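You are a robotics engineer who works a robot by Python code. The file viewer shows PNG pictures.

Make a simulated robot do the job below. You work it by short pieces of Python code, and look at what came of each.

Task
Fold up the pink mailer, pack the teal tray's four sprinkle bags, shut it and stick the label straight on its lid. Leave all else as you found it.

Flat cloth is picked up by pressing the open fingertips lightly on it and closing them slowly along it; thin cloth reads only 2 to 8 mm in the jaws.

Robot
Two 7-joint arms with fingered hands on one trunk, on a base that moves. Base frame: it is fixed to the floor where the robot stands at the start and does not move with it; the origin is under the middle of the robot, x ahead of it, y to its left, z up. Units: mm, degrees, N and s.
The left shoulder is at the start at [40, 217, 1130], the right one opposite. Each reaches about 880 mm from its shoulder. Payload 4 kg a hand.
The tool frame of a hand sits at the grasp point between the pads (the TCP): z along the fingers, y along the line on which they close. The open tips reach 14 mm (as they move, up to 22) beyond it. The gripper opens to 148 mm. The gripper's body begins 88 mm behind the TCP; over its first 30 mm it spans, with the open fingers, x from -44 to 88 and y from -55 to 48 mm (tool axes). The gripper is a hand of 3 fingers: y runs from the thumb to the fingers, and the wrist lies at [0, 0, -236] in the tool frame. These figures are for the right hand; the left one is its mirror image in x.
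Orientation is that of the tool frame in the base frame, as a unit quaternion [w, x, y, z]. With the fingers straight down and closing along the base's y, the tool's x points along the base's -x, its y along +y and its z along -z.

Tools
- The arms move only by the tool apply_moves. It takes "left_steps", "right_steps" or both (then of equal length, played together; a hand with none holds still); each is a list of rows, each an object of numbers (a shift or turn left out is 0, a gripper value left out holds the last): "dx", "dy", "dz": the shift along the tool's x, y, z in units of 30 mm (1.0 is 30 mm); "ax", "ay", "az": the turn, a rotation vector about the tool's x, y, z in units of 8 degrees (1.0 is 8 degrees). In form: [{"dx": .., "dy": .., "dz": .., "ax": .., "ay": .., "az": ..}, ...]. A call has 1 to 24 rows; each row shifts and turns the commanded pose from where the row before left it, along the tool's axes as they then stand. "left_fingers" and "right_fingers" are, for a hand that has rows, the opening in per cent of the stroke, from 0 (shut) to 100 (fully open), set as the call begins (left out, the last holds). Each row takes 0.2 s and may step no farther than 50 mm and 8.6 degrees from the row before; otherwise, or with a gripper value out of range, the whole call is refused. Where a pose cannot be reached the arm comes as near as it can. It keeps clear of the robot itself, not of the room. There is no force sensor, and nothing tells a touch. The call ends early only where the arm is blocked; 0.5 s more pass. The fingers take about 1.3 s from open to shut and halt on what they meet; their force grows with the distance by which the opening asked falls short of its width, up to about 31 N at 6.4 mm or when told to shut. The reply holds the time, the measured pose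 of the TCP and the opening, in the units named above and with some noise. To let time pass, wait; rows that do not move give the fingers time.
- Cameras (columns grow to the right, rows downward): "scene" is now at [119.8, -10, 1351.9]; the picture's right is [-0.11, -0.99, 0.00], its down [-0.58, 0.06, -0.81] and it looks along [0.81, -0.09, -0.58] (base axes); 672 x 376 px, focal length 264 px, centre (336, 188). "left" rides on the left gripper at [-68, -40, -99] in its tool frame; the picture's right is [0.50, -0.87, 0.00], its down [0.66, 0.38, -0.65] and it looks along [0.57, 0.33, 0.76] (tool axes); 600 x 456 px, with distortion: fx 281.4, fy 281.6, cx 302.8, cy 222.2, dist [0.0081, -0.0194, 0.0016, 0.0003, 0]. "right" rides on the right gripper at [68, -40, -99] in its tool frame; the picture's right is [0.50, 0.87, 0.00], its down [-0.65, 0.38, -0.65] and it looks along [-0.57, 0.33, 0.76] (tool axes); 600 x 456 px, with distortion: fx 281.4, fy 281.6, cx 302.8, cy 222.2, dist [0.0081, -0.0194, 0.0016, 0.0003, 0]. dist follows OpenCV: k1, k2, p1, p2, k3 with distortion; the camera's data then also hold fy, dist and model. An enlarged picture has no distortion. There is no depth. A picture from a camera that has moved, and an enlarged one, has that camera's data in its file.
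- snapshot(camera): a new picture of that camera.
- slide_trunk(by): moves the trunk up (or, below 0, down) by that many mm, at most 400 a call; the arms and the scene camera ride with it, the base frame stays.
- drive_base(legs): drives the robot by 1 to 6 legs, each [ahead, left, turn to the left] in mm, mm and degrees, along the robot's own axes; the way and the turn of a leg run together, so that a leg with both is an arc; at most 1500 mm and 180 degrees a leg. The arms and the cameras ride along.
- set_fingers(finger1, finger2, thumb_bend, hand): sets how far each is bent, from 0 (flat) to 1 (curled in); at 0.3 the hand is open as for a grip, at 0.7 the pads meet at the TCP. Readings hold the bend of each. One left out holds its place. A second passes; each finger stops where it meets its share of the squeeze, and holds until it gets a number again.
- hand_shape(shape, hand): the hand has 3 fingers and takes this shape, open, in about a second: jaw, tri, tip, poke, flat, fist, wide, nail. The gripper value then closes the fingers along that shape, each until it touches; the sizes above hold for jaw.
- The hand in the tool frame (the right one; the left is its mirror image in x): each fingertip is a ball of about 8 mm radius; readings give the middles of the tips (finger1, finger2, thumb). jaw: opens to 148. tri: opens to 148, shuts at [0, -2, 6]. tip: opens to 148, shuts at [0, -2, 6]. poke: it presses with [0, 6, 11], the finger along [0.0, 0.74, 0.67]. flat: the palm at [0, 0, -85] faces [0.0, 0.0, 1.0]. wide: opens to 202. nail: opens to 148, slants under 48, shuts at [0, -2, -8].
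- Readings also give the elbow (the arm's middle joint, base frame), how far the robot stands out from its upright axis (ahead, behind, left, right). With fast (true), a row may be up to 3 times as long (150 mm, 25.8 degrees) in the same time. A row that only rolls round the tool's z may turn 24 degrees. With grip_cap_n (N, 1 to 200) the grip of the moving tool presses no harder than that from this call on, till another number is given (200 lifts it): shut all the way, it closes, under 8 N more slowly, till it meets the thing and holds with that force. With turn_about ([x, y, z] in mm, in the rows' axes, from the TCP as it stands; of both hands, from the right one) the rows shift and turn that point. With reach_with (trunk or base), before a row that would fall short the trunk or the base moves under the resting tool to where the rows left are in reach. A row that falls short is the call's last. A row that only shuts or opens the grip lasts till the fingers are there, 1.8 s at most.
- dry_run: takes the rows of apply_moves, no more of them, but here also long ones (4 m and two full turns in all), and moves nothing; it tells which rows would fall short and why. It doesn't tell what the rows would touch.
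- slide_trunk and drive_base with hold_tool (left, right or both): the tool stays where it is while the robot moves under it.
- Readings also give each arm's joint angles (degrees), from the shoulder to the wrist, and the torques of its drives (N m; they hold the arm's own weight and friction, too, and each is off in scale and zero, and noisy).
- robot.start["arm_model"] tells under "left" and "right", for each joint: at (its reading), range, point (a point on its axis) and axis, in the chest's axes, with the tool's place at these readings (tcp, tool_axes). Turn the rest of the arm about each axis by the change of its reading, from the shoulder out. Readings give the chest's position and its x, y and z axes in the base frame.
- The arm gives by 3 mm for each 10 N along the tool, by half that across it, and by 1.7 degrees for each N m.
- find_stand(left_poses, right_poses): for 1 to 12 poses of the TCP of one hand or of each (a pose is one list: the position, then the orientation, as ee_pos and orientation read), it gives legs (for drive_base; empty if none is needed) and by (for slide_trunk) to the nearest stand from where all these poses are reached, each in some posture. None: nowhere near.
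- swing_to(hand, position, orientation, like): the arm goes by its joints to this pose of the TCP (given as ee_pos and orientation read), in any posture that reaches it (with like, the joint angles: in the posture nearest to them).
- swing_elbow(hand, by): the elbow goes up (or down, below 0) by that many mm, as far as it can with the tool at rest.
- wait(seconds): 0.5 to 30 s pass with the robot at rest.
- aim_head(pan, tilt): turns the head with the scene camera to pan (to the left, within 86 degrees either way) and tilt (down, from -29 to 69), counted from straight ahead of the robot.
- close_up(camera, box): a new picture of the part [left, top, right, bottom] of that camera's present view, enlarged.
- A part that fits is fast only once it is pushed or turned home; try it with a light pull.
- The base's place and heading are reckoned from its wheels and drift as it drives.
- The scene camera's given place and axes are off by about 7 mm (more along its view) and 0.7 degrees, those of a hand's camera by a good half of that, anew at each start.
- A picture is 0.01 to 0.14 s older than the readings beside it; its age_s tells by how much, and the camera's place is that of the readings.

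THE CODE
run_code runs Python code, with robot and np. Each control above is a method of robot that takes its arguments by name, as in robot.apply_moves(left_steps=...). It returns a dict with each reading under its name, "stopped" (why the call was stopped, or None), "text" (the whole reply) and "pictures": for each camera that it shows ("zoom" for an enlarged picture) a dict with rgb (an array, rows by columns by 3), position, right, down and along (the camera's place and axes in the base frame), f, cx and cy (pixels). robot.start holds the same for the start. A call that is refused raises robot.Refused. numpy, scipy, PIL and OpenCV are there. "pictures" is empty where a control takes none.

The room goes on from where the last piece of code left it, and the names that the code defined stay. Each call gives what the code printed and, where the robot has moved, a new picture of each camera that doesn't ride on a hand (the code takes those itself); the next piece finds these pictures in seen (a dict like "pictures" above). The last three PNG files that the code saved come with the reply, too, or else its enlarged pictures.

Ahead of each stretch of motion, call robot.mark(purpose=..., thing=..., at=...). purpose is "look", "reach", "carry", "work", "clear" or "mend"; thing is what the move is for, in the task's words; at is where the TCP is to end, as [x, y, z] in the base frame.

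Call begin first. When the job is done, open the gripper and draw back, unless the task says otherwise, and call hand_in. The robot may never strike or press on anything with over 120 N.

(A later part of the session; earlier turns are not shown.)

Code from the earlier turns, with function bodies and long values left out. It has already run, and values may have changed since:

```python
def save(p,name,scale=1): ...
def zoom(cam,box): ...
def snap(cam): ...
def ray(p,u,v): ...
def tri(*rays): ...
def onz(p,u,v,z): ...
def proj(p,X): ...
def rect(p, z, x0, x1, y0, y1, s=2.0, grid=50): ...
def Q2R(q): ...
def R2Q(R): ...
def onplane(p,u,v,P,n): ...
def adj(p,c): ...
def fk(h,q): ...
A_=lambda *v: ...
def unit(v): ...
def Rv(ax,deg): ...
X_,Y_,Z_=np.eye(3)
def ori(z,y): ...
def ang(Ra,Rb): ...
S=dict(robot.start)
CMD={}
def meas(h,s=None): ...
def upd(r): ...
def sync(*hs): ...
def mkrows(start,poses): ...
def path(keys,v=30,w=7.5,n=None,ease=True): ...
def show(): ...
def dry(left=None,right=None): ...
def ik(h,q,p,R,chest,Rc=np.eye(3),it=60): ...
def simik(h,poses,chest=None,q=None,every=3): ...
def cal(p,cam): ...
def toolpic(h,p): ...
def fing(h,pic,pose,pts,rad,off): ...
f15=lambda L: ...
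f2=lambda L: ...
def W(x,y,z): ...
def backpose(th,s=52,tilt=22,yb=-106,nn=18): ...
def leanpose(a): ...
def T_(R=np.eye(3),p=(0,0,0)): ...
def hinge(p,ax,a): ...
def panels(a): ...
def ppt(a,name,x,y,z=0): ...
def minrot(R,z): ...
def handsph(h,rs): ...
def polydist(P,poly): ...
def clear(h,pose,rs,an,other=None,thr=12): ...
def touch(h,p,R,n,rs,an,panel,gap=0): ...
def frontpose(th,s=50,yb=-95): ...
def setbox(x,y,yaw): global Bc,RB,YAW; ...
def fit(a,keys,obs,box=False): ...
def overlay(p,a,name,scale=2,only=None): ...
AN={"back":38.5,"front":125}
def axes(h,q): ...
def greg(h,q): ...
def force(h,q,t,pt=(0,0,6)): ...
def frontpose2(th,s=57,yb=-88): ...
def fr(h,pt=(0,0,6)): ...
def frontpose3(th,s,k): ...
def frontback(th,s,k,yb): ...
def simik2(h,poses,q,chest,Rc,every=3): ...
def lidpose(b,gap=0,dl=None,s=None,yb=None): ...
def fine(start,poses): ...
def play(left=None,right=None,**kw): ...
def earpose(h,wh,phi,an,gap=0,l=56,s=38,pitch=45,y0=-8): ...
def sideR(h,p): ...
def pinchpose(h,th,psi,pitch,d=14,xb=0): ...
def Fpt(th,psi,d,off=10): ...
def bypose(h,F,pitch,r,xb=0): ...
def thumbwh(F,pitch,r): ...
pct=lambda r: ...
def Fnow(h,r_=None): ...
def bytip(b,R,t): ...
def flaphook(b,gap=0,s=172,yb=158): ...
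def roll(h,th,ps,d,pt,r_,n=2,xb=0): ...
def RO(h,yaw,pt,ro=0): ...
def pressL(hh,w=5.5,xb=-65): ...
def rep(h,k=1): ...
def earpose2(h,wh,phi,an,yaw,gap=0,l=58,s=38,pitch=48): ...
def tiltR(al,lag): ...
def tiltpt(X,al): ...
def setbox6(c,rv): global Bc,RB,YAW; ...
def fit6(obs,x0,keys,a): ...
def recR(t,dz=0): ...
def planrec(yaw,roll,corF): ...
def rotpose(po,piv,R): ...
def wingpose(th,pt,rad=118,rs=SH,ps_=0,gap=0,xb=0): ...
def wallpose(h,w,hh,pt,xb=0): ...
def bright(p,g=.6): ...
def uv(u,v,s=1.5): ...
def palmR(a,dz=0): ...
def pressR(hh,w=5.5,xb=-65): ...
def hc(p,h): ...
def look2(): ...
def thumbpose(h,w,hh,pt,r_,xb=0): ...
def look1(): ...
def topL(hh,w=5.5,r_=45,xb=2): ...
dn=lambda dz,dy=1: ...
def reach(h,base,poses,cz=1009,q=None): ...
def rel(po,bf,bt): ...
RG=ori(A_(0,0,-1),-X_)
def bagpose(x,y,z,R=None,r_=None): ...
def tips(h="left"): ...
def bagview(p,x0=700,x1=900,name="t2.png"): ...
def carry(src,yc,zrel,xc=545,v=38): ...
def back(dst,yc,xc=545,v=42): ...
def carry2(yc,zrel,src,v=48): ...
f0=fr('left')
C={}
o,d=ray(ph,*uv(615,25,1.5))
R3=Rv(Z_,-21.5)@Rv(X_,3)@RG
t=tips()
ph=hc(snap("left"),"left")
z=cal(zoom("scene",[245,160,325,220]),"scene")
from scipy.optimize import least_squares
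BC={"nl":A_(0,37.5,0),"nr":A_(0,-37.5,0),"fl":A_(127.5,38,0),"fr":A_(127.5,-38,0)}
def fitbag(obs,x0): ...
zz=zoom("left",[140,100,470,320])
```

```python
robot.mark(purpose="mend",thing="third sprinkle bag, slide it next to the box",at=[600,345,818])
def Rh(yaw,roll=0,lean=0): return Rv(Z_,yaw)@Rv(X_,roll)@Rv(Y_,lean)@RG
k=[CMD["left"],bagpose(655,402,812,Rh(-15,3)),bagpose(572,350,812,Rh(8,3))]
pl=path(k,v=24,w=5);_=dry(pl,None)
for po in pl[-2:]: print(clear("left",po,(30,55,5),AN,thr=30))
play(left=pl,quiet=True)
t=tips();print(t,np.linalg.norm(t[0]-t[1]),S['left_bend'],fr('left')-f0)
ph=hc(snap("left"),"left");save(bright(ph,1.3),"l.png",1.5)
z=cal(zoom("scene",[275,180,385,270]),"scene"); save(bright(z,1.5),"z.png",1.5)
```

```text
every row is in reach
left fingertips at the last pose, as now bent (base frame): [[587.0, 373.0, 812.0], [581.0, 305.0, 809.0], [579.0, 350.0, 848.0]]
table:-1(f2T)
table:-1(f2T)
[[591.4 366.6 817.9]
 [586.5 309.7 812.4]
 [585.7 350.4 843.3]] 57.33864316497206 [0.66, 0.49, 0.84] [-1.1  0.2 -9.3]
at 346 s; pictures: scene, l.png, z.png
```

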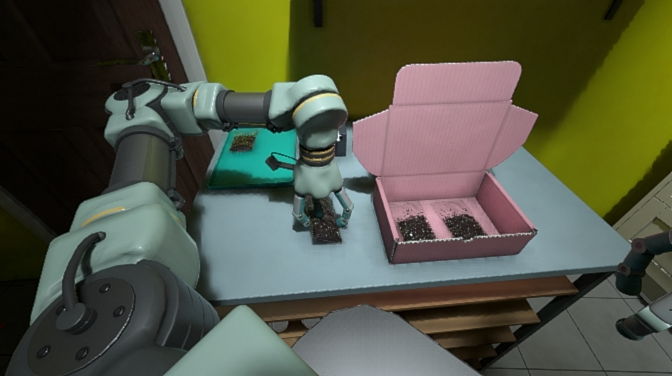

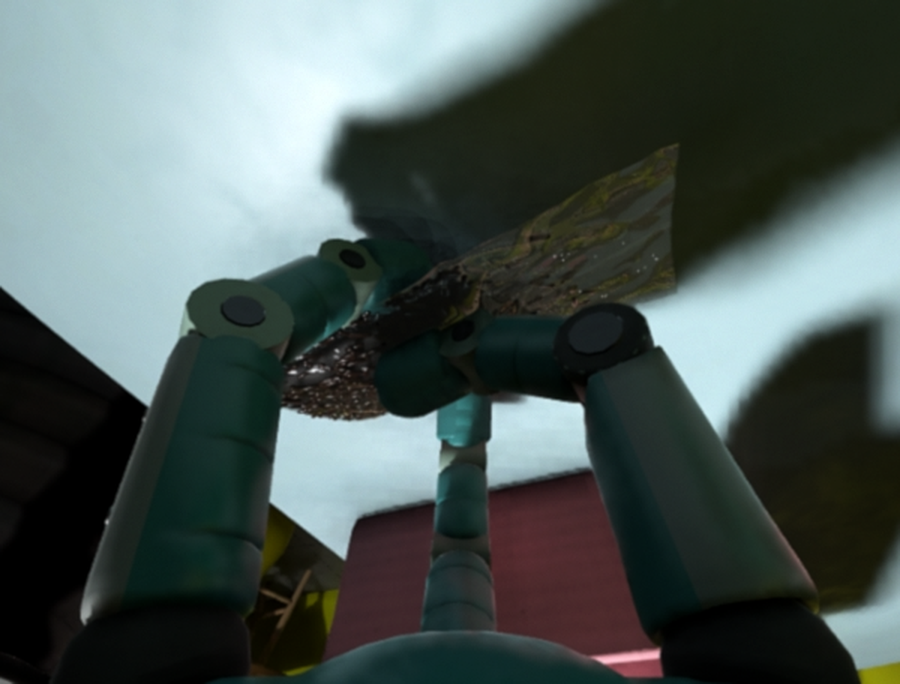

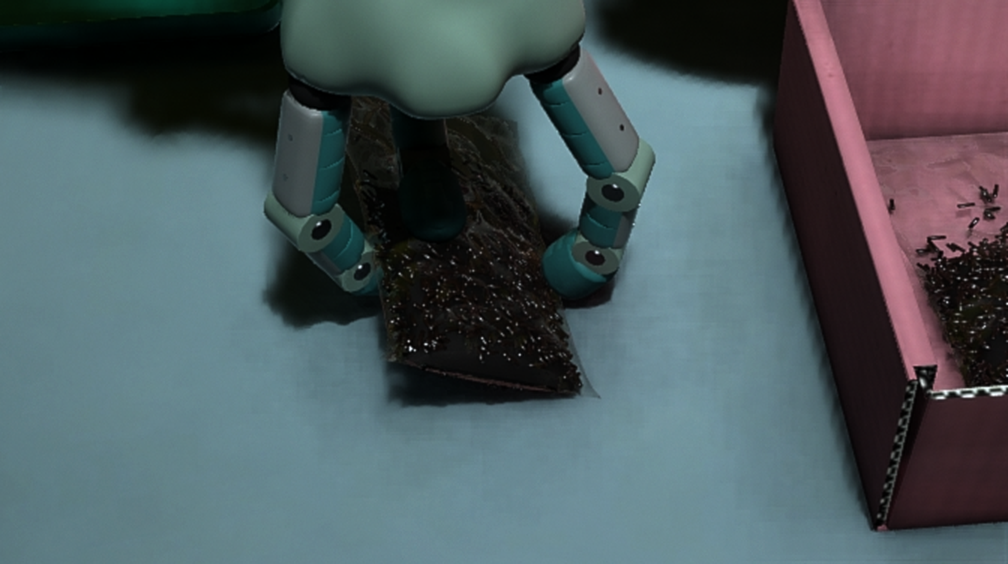

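```python
x,Rb=fitbag([(z,"nl",*uv(387,361)),(z,"nr",*uv(600,399)),(z,"fr",*uv(515,120)),(ph,"fl",*uv(678,145)),(ph,"fr",*uv(677,290))],[540,330,812,10,0,25])
print(S['left_fingertips'],meas('left'),CMD['left'])
```

```text
[540.3 334.9 816.    8.3  -0.6  30.2] rms 0.36 {'nl': array([535., 367., 835.]), 'nr': array([545., 303., 797.]), 'fl': array([662., 386., 836.]), 'fr': array([671., 321., 798.])}
tips in bag frame [[ 55.1  21.4 -10.9]
 [ 42.1 -29.3  12.4]
 [ 47.4  21.1  18.8]]
[[-13.6, 7.5, 4.0], [42.2, 20.3, 7.2], [0.6, 15.3, -22.0]] (array([600.7, 354. , 821.4]), array([[ 0.1, -1. , -0. ],
       [-1. , -0.1,  0. ],
       [-0. , -0. , -1. ]])) (array([598.5, 353.4, 818. ]), array([[ 0.1, -1. , -0. ],
       [-1. , -0.1,  0.1],
       [-0.1, -0. , -1. ]]))
at 346 s; pictures: none, as the robot has not moved
```

```python
robot.mark(purpose="mend",thing="third sprinkle bag, pinch its faces",at=[600,354,822])
r=upd(robot.set_fingers(finger1=0.78,finger2=0.44,thumb_bend=0.84,hand="left"))
t=tips();print(t,S['left_bend'],S['left_fingertips'],fr('left')-f0)
ph=hc(snap("left"),"left");save(bright(ph,1.3),"l.png",1.5)
z=cal(zoom("scene",[275,180,385,270]),"scene"); save(bright(z,1.5),"z.png",1.5)
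```

```text
[[597.7 363.4 818. ]
 [581.5 298.5 810.7]
 [584.1 351.8 843.6]] [0.71, 0.42, 0.88] [[-8.2, 2.7, 1.9], [54.1, 27.7, 6.1], [0.2, 17.6, -24.2]] [-0.5  0.  -0.3]
at 347 s; pictures: scene, l.png, z.png
```

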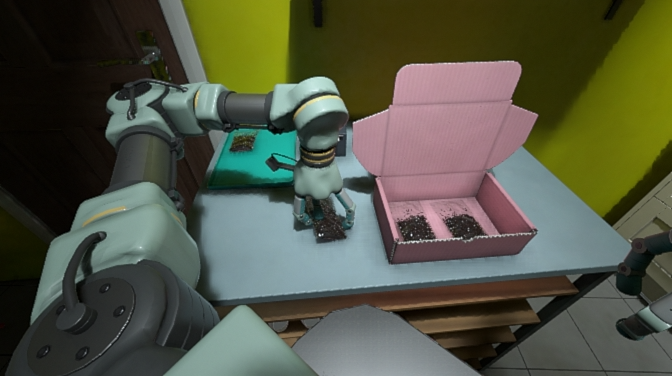

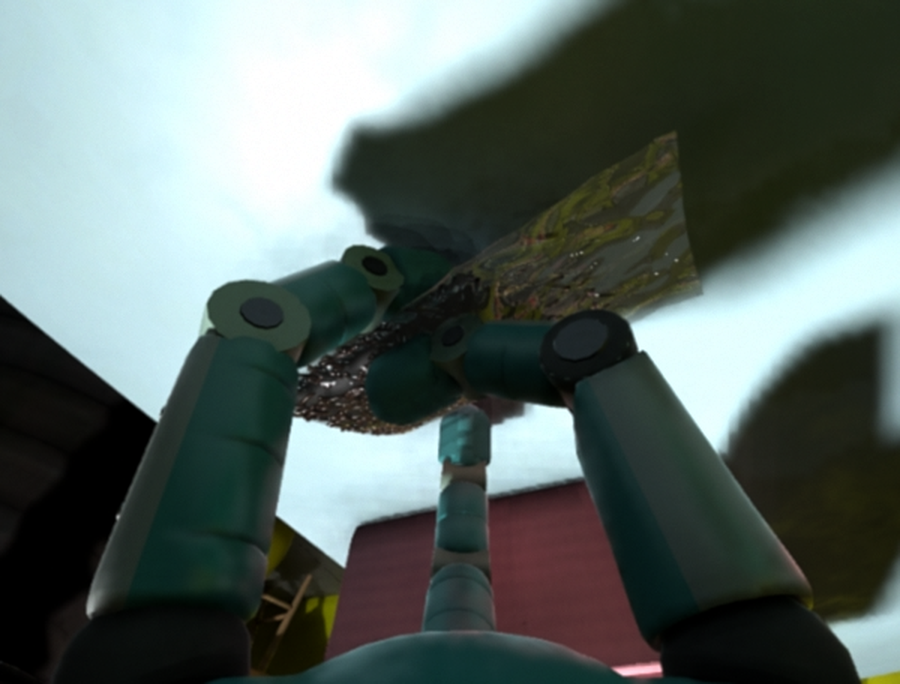

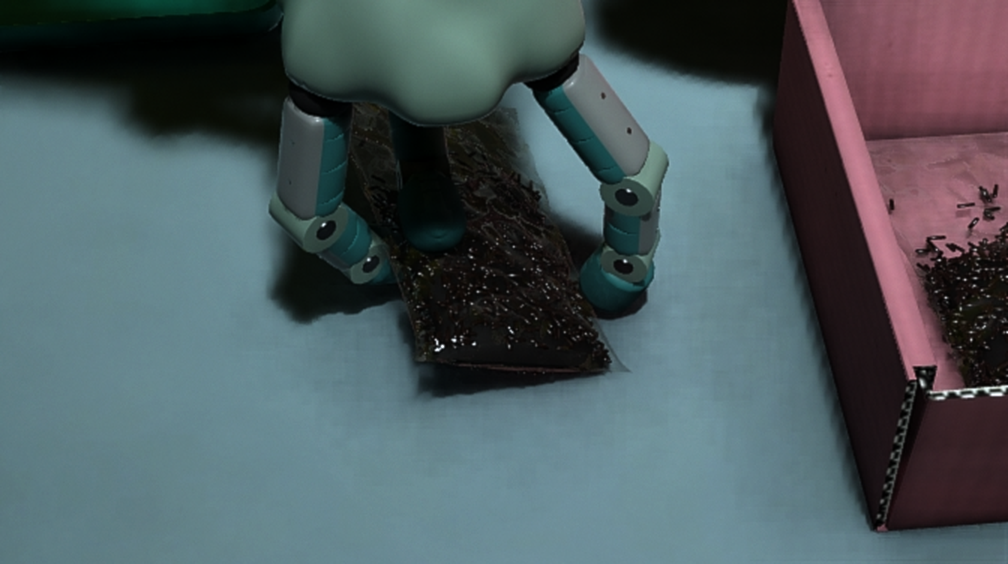

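```python
x,Rb=fitbag([(z,"nl",*uv(417,361)),(z,"nr",*uv(630,372)),(z,"fr",*uv(517,108)),(ph,"fl",*uv(677,131)),(ph,"fr",*uv(702,294))],[540,330,812,10,0,25])
```

```text
[544.4 325.2 816.5  13.1   1.   24.4] rms 0.27 {'nl': array([537., 359., 832.]), 'nr': array([552., 292., 801.]), 'fl': array([661., 388., 830.]), 'fr': array([676., 320., 799.])}
tips in bag frame [[ 60.5  24.   -8.1]
 [ 30.2 -33.5   9.4]
 [ 44.2  26.9  18.3]]
at 347 s; pictures: none, as the robot has not moved
```

```python
P0,R0=meas('left');rel0={k:R0.T@(x[:3]+Rb@v-P0) for k,v in BC.items()}
robot.mark(purpose="carry",thing="third sprinkle bag",at=[570,85,850])
play(left=path([CMD["left"],bagpose(566,348,838,Rh(4,1))],v=10,ease=False),quiet=True)
t=tips();print(t,S['left_bend'],S['left_fingertips'],fr('left')-f0)
ph=hc(snap("left"),"left");save(bright(ph,1.3),"l.png",1.5)
z=cal(zoom("scene",[275,170,385,260]),"scene"); save(bright(z,1.5),"z.png",1.5)
```

```text
[[592.9 357.9 842.3]
 [576.5 299.1 836.6]
 [580.1 348.2 867.3]] [0.71, 0.44, 0.86] [[-7.3, 3.4, 2.2], [50.2, 24.0, 6.9], [1.0, 16.9, -22.9]] [ 0.6  0.5 -1. ]
at 349 s; pictures: scene, l.png, z.png
```

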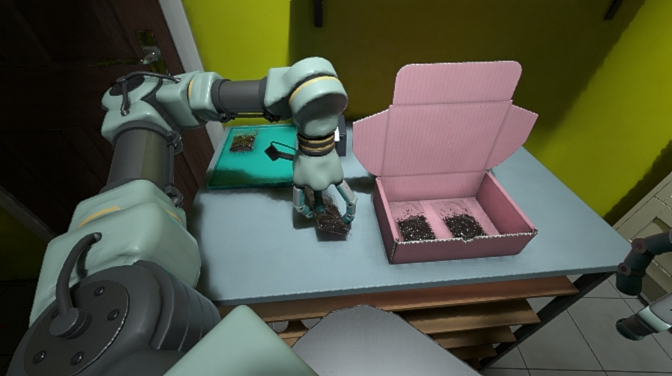

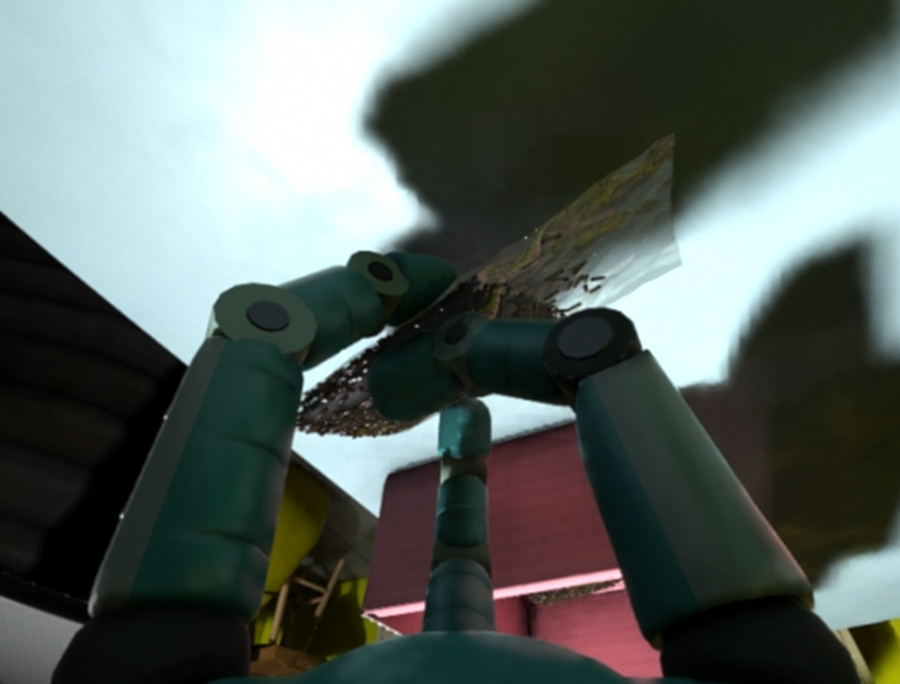

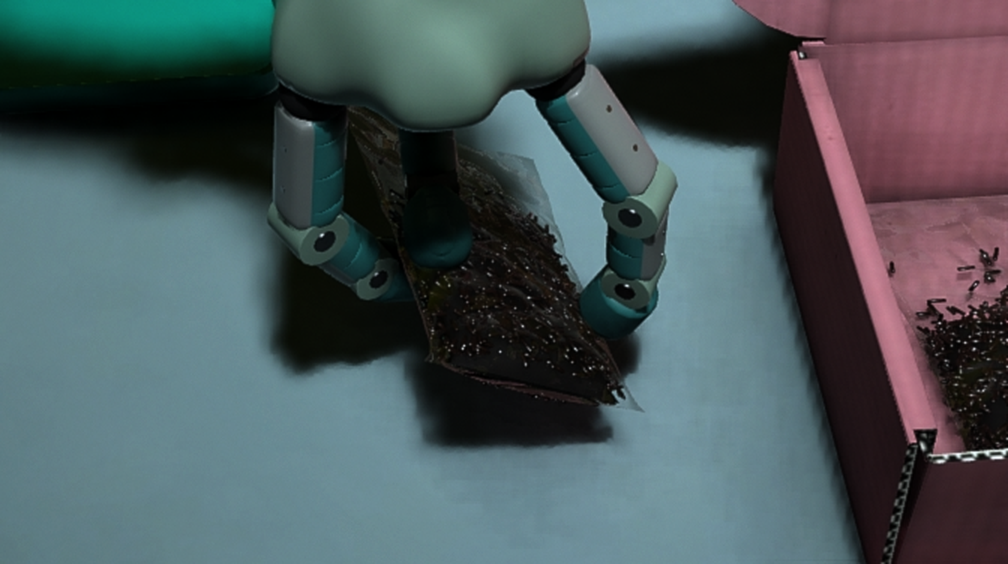

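```python
x,Rb=fitbag([(z,"nl",*uv(428,360)),(z,"nr",*uv(644,411)),(z,"fr",*uv(533,158)),(ph,"fl",*uv(673,134)),(ph,"fr",*uv(681,265))],[540,330,832,10,0,35])
```

```text
[538.8 321.7 844.3  11.2   5.   32. ] rms 0.29 {'nl': array([534., 353., 864.]), 'nr': array([543., 290., 825.]), 'fl': array([659., 378., 853.]), 'fr': array([668., 314., 813.])}
tips in bag frame [[ 60.   22.9 -10.5]
 [ 33.1 -27.5  11.4]
 [ 43.4  29.5  13.2]]
at 349 s; pictures: none, as the robot has not moved
```

```python
robot.mark(purpose="mend",thing="third sprinkle bag, lay flat and grip anew",at=[590,335,822])
play(left=path([CMD["left"],bagpose(560,340,822,Rh(2,0))],v=12,ease=False),quiet=True)
r=upd(robot.set_fingers(finger1=0.39,finger2=0.39,thumb_bend=0.92,hand="left"))
t=tips();print(t,S['left_bend'],fr('left')-f0)
ph=hc(snap("left"),"left");save(bright(ph,1.3),"l.png",1.5)
z=cal(zoom("scene",[275,180,385,270]),"scene"); save(bright(z,1.5),"z.png",1.5)
```

```text
[[564.9 379.8 820.4]
 [561.  282.8 822.3]
 [564.9 341.4 862.1]] [0.5, 0.39, 0.98] [-0.2  0.1 -0.1]
at 351 s; pictures: scene, l.png, z.png
```

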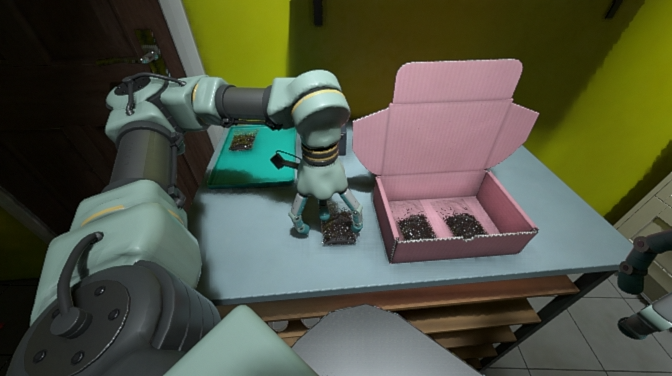

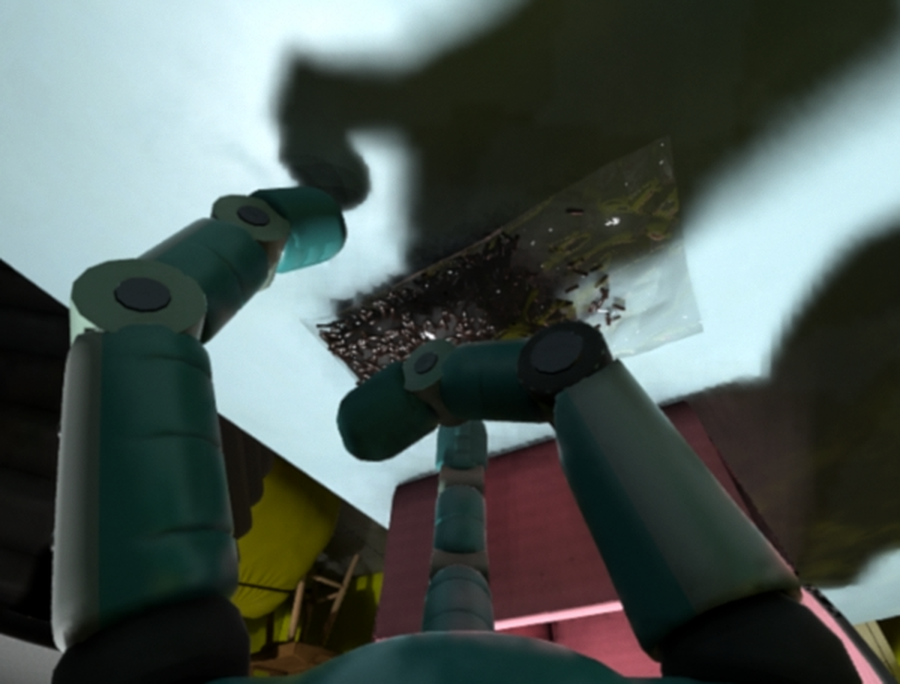

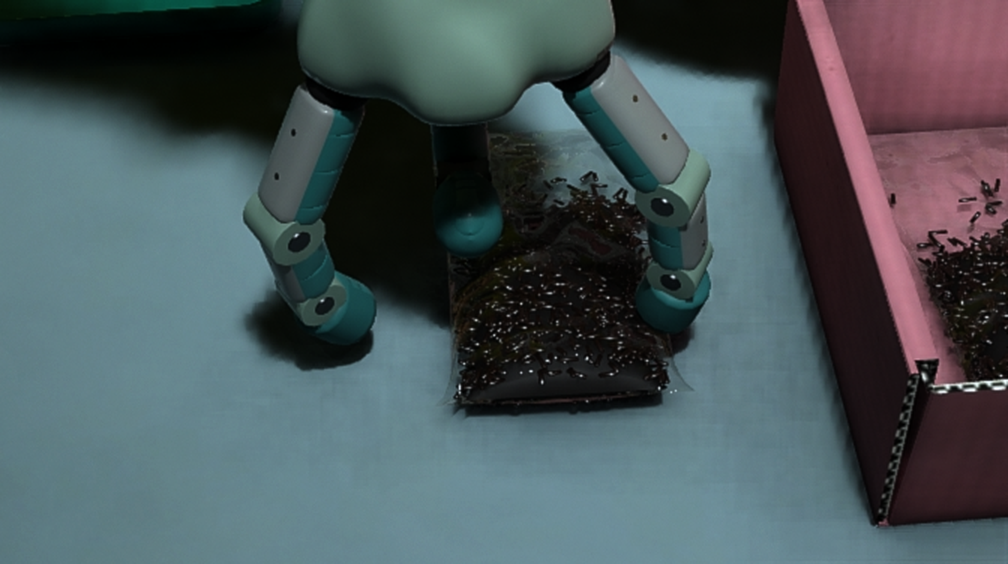

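```python
x,Rb=fitbag([(z,"nl",*uv(445,407)),(z,"nr",*uv(694,392)),(ph,"nl",*uv(301,319)),(ph,"fl",*uv(667,137)),(ph,"fr",*uv(703,331))],[525,315,810,3,5,0])
z=cal(zoom("scene",[290,190,380,260]),"scene"); save(bright(z,1.5),"z.png",1.5)
ph=hc(snap("left"),"left");save(bright(ph,1.3),"l.png",1.5)
```

```text
[533.  313.5 810.9  -0.3   2.3  -1.3] rms 0.45 {'nl': array([533., 351., 810.]), 'nr': array([533., 276., 812.]), 'fl': array([661., 351., 805.]), 'fr': array([660., 275., 807.])}
tips in bag frame [[ 31.2  66.1  12.3]
 [ 27.6 -30.9  11.8]
 [ 29.6  26.8  53. ]]
at 351 s; pictures: z.png, l.png
```

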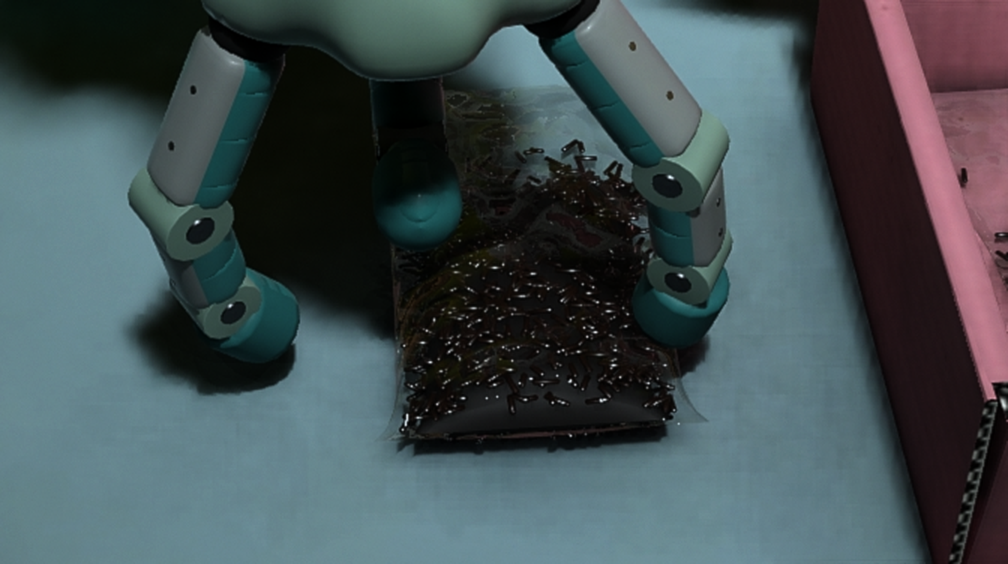

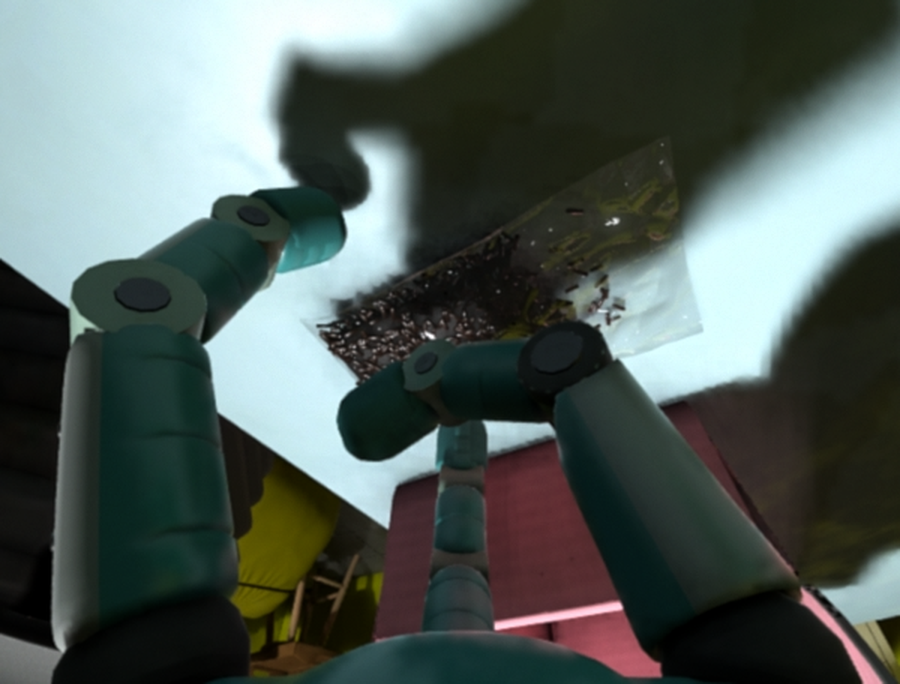

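```python
play(left=path([CMD["left"],bagpose(563,334,826,Rh(0,-1)),bagpose(566,314,825,Rh(0,-1))],v=12,ease=False),quiet=True,grip_cap_n=16)
t=tips();print(t,S['left_bend'],fr('left')-f0)
if S['left_bend'][0]>0.42:
    r=upd(robot.set_fingers(finger1=0.39,hand="left"));print(tips(),S['left_bend'])
play(left=path([CMD["left"],bagpose(566,311,810.5,Rh(0,-1))],v=9,ease=False),quiet=True)
t=tips();print(t,S['left_bend'],fr('left')-f0)
ph=hc(snap("left"),"left");save(bright(ph,1.3),"l.png",1.5)
z=cal(zoom("scene",[295,190,385,260]),"scene"); save(bright(z,1.5),"z.png",1.5)
```

```text
[[560.7 372.  823.9]
 [561.8 257.6 825.8]
 [570.3 315.3 864.9]] [0.39, 0.39, 0.99] [ 0.4 -0.9 -0.5]
[[561.2 368.9 809.8]
 [561.6 254.8 812.7]
 [568.6 312.8 850.8]] [0.39, 0.39, 0.96] [ 0.7 -0.3 -1.4]
at 353 s; pictures: scene, l.png, z.png
```

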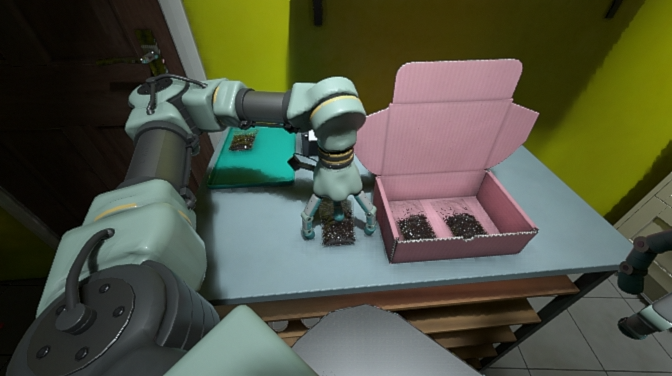

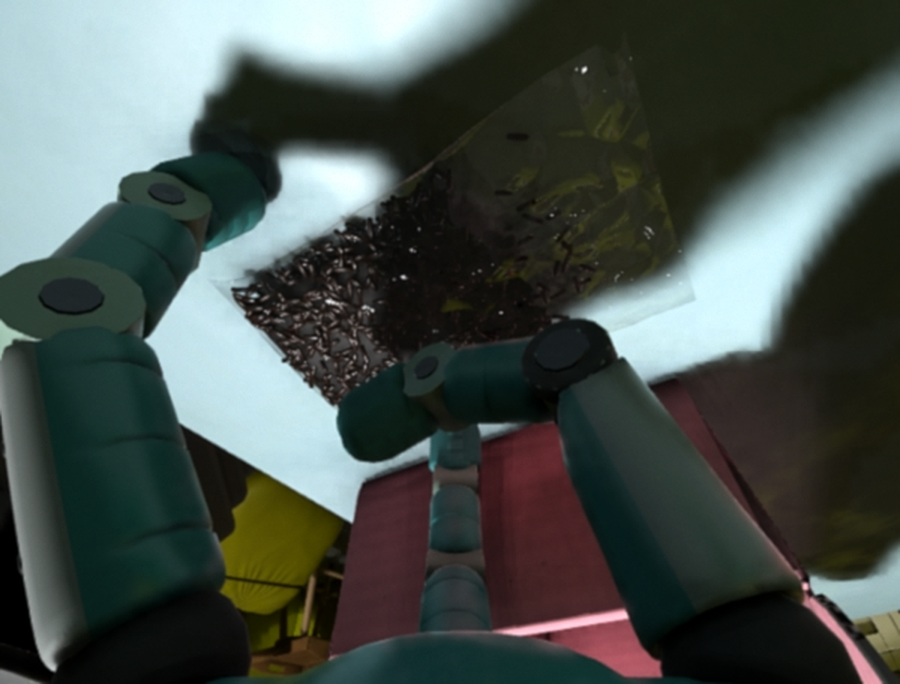

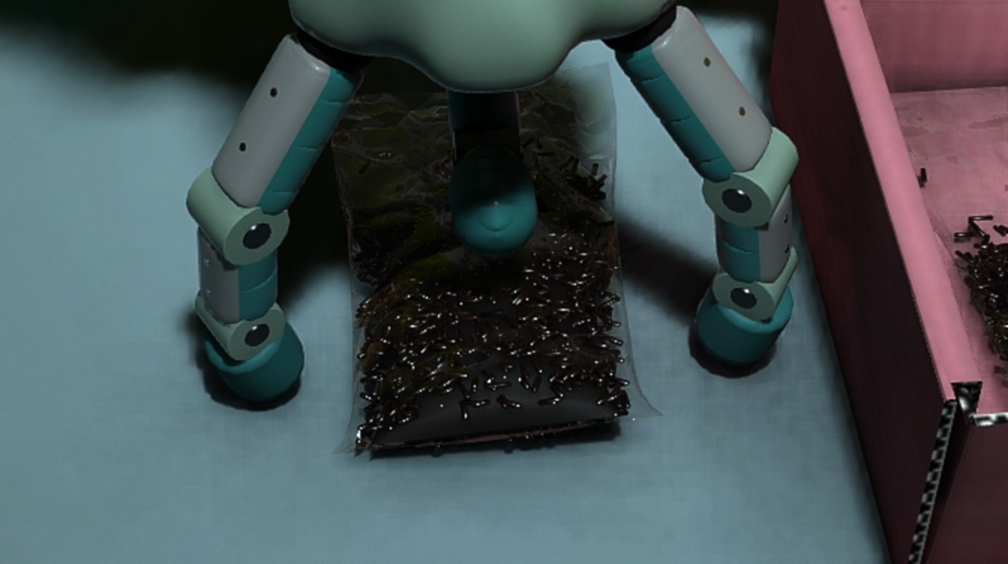

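```python
x,Rb=fitbag([(z,"nl",*uv(333,453)),(z,"nr",*uv(664,415)),(z,"fr",*uv(609,64)),(ph,"nl",*uv(209,280)),(ph,"fl",*uv(624,32)),(ph,"fr",*uv(694,298))],[525,315,810,3,5,0])
```

```text
[532.8 316.3 811.4  -1.8   3.7  -6.7] rms 1.02 {'nl': array([534., 354., 807.]), 'nr': array([532., 279., 816.]), 'fl': array([661., 350., 799.]), 'fr': array([659., 275., 808.])}
tips in bag frame [[ 26.8  53.1   6.3]
 [ 30.5 -60.6  -3.8]
 [ 33.3  -7.2  41.1]]
at 353 s; pictures: none, as the robot has not moved
```

```python
play(left=[bagpose(565,313.5,811.5,Rh(-1.5,-3))],quiet=True,grip_cap_n=20)
print(tips(),S['left_bend'],fr('left')-f0)
r=upd(robot.set_fingers(finger1=0.62,finger2=0.62,hand="left"))
t=tips();print(t,np.linalg.norm(t[0]-t[1]),S['left_bend'],fr('left')-f0)
ph=hc(snap("left"),"left");save(bright(ph,1.3),"l.png",1.5)
z=cal(zoom("scene",[295,190,385,260]),"scene"); save(bright(z,1.5),"z.png",1.5)
```

```text
[[561.6 372.1 807.9]
 [559.4 258.1 813.9]
 [567.6 317.  850.4]] [0.39, 0.39, 0.98] [ 0.7 -0.6 -3.3]
[[566.9 361.6 809.2]
 [579.7 291.9 813. ]
 [567.9 317.4 851.9]] 70.95653599211279 [0.45, 0.6, 0.99] [ 2.2 -0.9 -3.4]
at 356 s; pictures: scene, l.png, z.png
```

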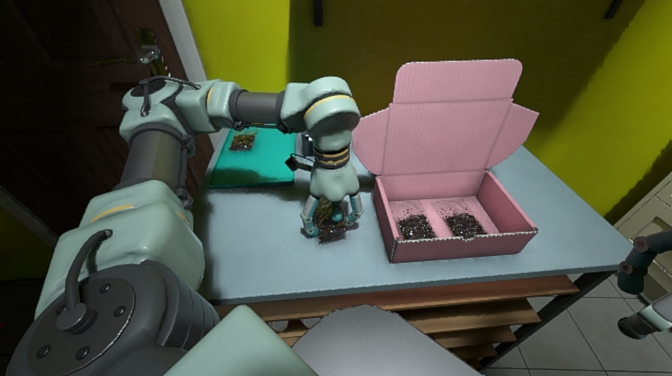

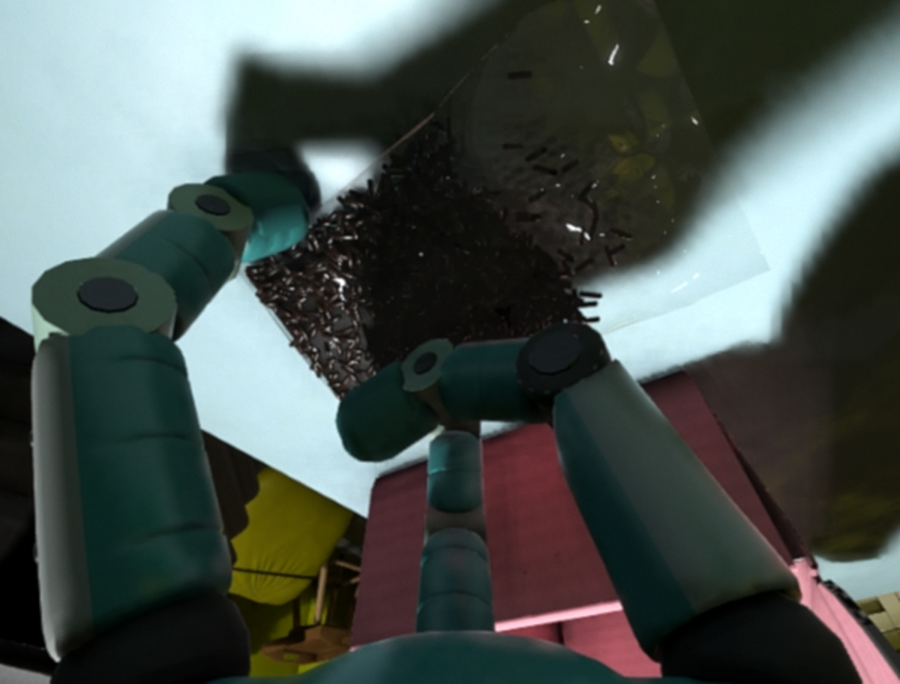

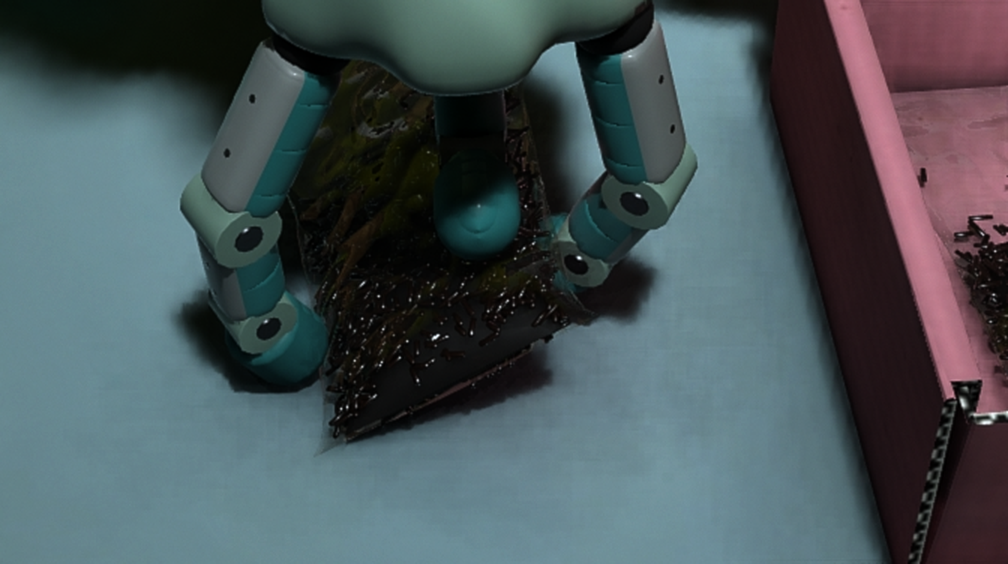

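```python
r=upd(robot.set_fingers(finger1=0.40,finger2=0.40,hand="left"))
t=tips();print(t,S['left_bend'],fr('left')-f0)
ph=hc(snap("left"),"left");save(bright(ph,1.5),"l.png",1.5)
z=cal(zoom("scene",[295,190,385,260]),"scene"); save(bright(z,1.5),"z.png",1.5)
```

```text
[[567.2 361.2 809.5]
 [563.1 265.6 816.1]
 [568.2 317.  852.2]] [0.45, 0.44, 0.96] [ 2.3 -1.4 -3.3]
at 357 s; pictures: scene, l.png, z.png
```

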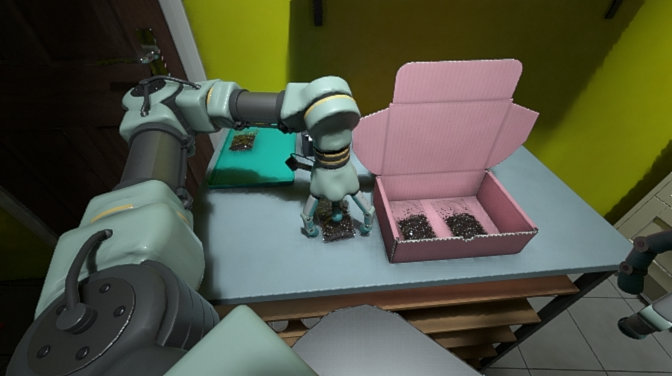

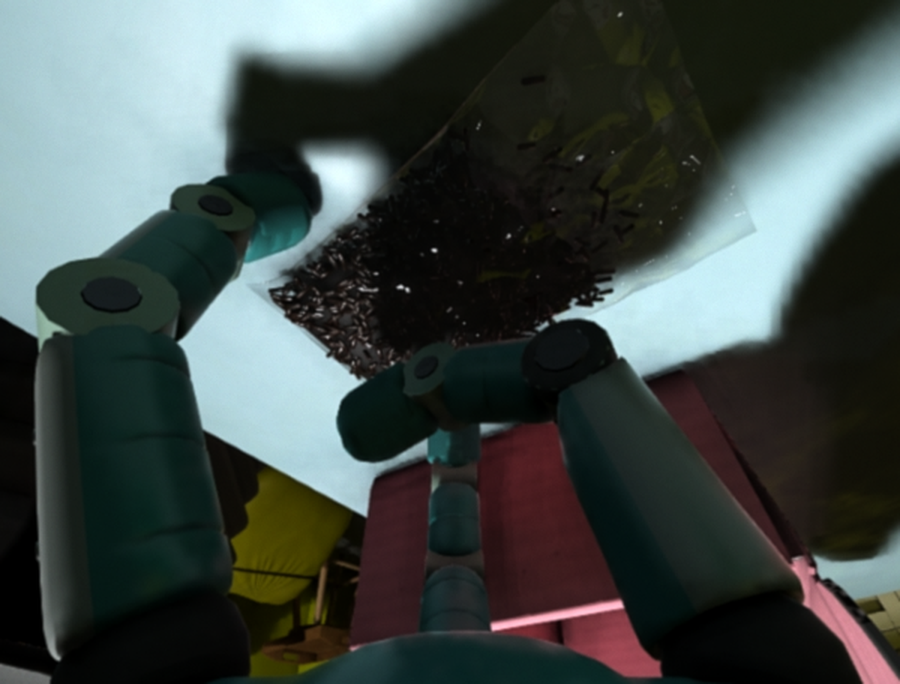

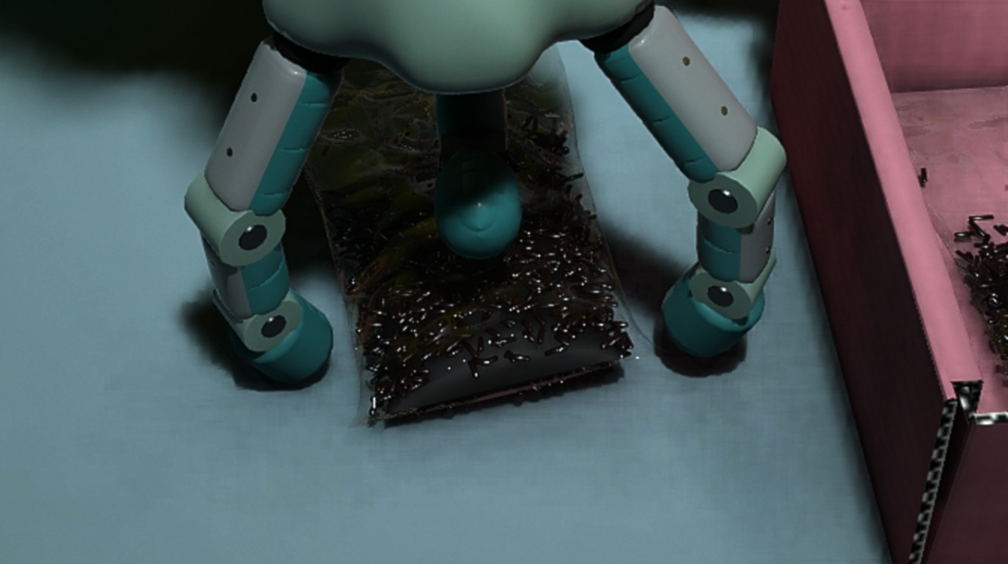

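```python
x,Rb=fitbag([(z,"nl",*uv(352,427)),(z,"nr",*uv(664,355)),(z,"fr",*uv(556,45)),(ph,"nl",*uv(247,285)),(ph,"fr",*uv(757,231))],[540,315,810,8,4,-6])
print(x[:3]+Rb@A_(28,0,0),x[:3]+Rb@A_(80,0,0))
```

```text
[545.2 312.5 811.3   5.4   5.2  -6.7] rms 1.72 {'nl': array([541., 350., 807.]), 'nr': array([549., 275., 816.]), 'fl': array([668., 362., 795.]), 'fr': array([676., 287., 804.])}
tips in bag frame [[ 26.5  46.    6. ]
 [ 12.9 -48.7   0.3]
 [ 19.5  -2.7  42.8]]
[573.  315.1 808.8] [624.6 319.9 804.1]
at 357 s; pictures: none, as the robot has not moved
```

```python
play(left=path([CMD["left"],bagpose(568,313,826,Rh(2,-1,-4)),bagpose(571,313,836,Rh(5.5,0,-10))],v=14,ease=False),quiet=True)
r=upd(robot.set_fingers(finger1=0.42,finger2=0.42,thumb_bend=0.62,hand="left"))
t=tips();print(t,S['left_bend'],S['left_fingertips']);f0=fr('left');print(f0)
ph=hc(snap("left"),"left");save(bright(ph,1.5),"l.png",1.5)
z=cal(zoom("scene",[290,185,380,255]),"scene"); save(bright(z,1.5),"z.png",1.5)
```

```text
[[563.3 366.8 833.8]
 [573.4 262.8 833. ]
 [610.4 319.1 847.2]] [0.42, 0.42, 0.62] [[-52.0, 30.1, 5.5], [52.5, 30.1, 6.3], [0.0, -13.9, -0.3]]
[ 0.3  1.2 -0.5]
at 360 s; pictures: scene, l.png, z.png
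```

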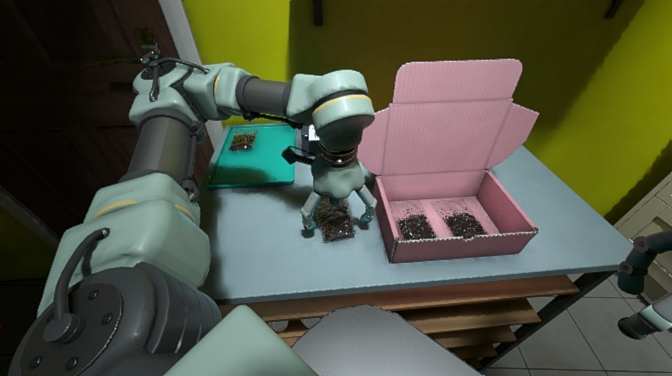

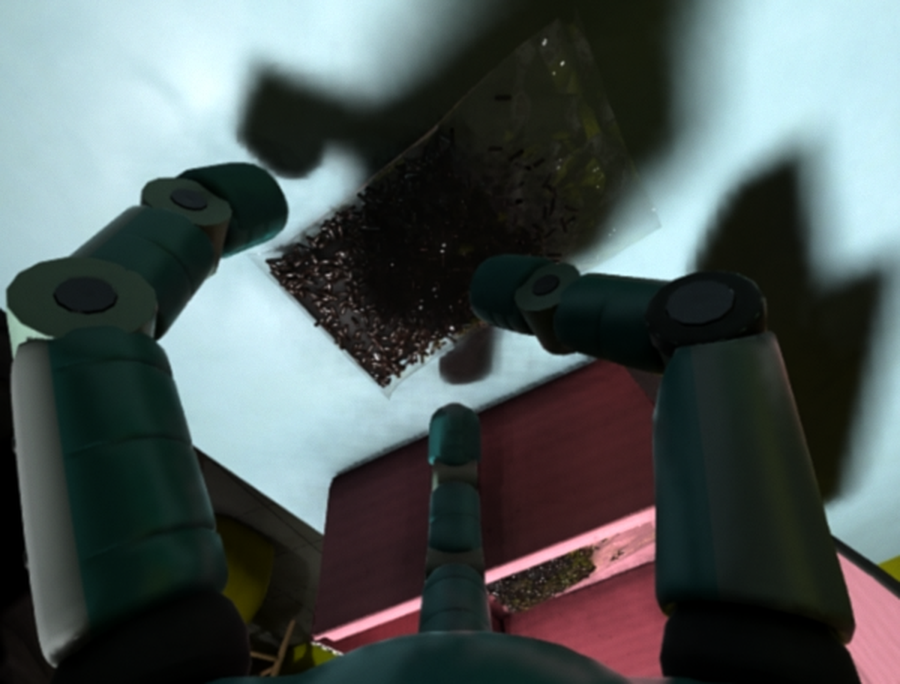

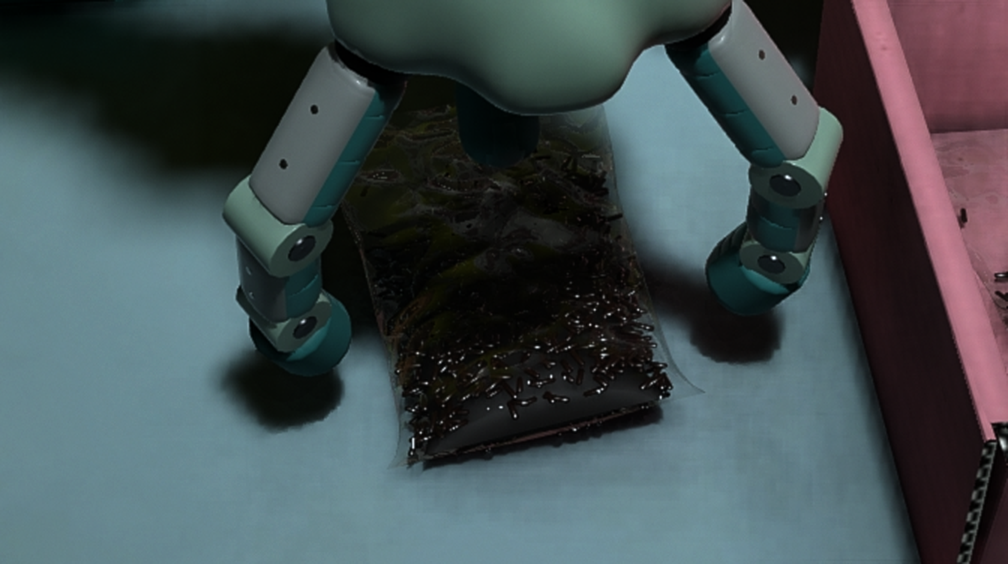

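```python
x,Rb=fitbag([(z,"nl",*uv(390,468)),(z,"nr",*uv(704,391)),(ph,"nl",*uv(251,254)),(ph,"nr",*uv(389,398)),(ph,"fl",*uv(573,5)),(ph,"fr",*uv(661,226))],[540,315,810,8,4,-6])
g=x[:3]+Rb@A_(28,0,0);print(g)
```

```text
[545.8 312.3 811.    7.7   1.9  -7.7] rms 0.77 {'nl': array([541., 349., 806.]), 'nr': array([551., 276., 816.]), 'fl': array([667., 367., 802.]), 'fr': array([677., 292., 812.])}
tips in bag frame [[ 24.   48.1  30.3]
 [ 20.  -55.3  15.4]
 [ 63.7  -7.1  37.7]]
[573.5 316.1 810.1]
at 360 s; pictures: none, as the robot has not moved
```

```python
play(left=path([CMD["left"],bagpose(573,314.5,816,Rh(7,0,-10))],v=12,ease=False),quiet=True)
t=tips();print(t,S['left_bend'],S['left_fingertips'],fr('left')-f0)
ph=hc(snap("left"),"left");save(bright(ph,1.5),"l.png",1.5)
z=cal(zoom("scene",[290,185,380,255]),"scene"); save(bright(z,1.5),"z.png",1.5)
```

```text
[[565.4 368.  814.8]
 [577.7 264.2 813.9]
 [623.5 322.4 823.5]] [0.42, 0.42, 0.62] [[-52.0, 30.1, 5.5], [52.5, 30.1, 6.3], [0.1, -23.1, 6.0]] [ 0.5  0.3 -2. ]
at 361 s; pictures: scene, l.png, z.png
```

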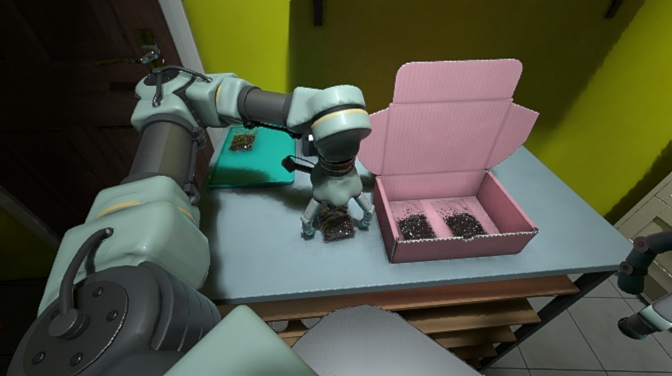

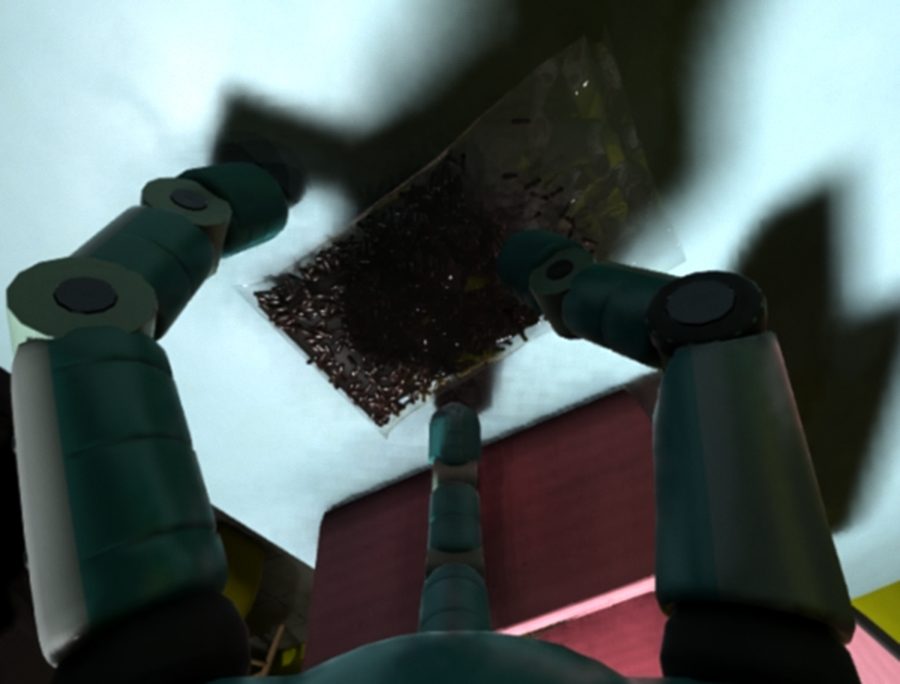

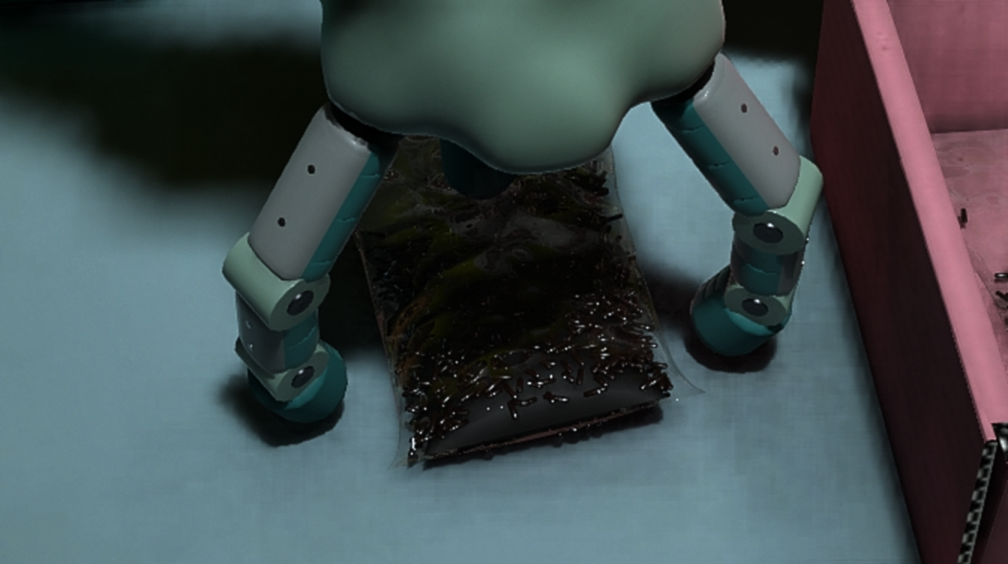

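```python
play(left=[bagpose(573,314,812,Rh(7,-0.4,-10))],quiet=True)
t=tips();print(t,S['left_bend'],S['left_fingertips'],fr('left')-f0)
ph=hc(snap("left"),"left");save(bright(ph,1.5),"l.png",1.5)
z=cal(zoom("scene",[290,185,380,255]),"scene"); save(bright(z,1.5),"z.png",1.5)
```

```text
[[563.6 365.4 812.3]
 [576.6 261.8 812.7]
 [622.  320.3 821.8]] [0.42, 0.42, 0.62] [[-52.0, 30.1, 5.5], [52.5, 30.1, 6.3], [0.1, -23.1, 6.0]] [ 0.2 -1.3 -5. ]
at 362 s; pictures: scene, l.png, z.png
```

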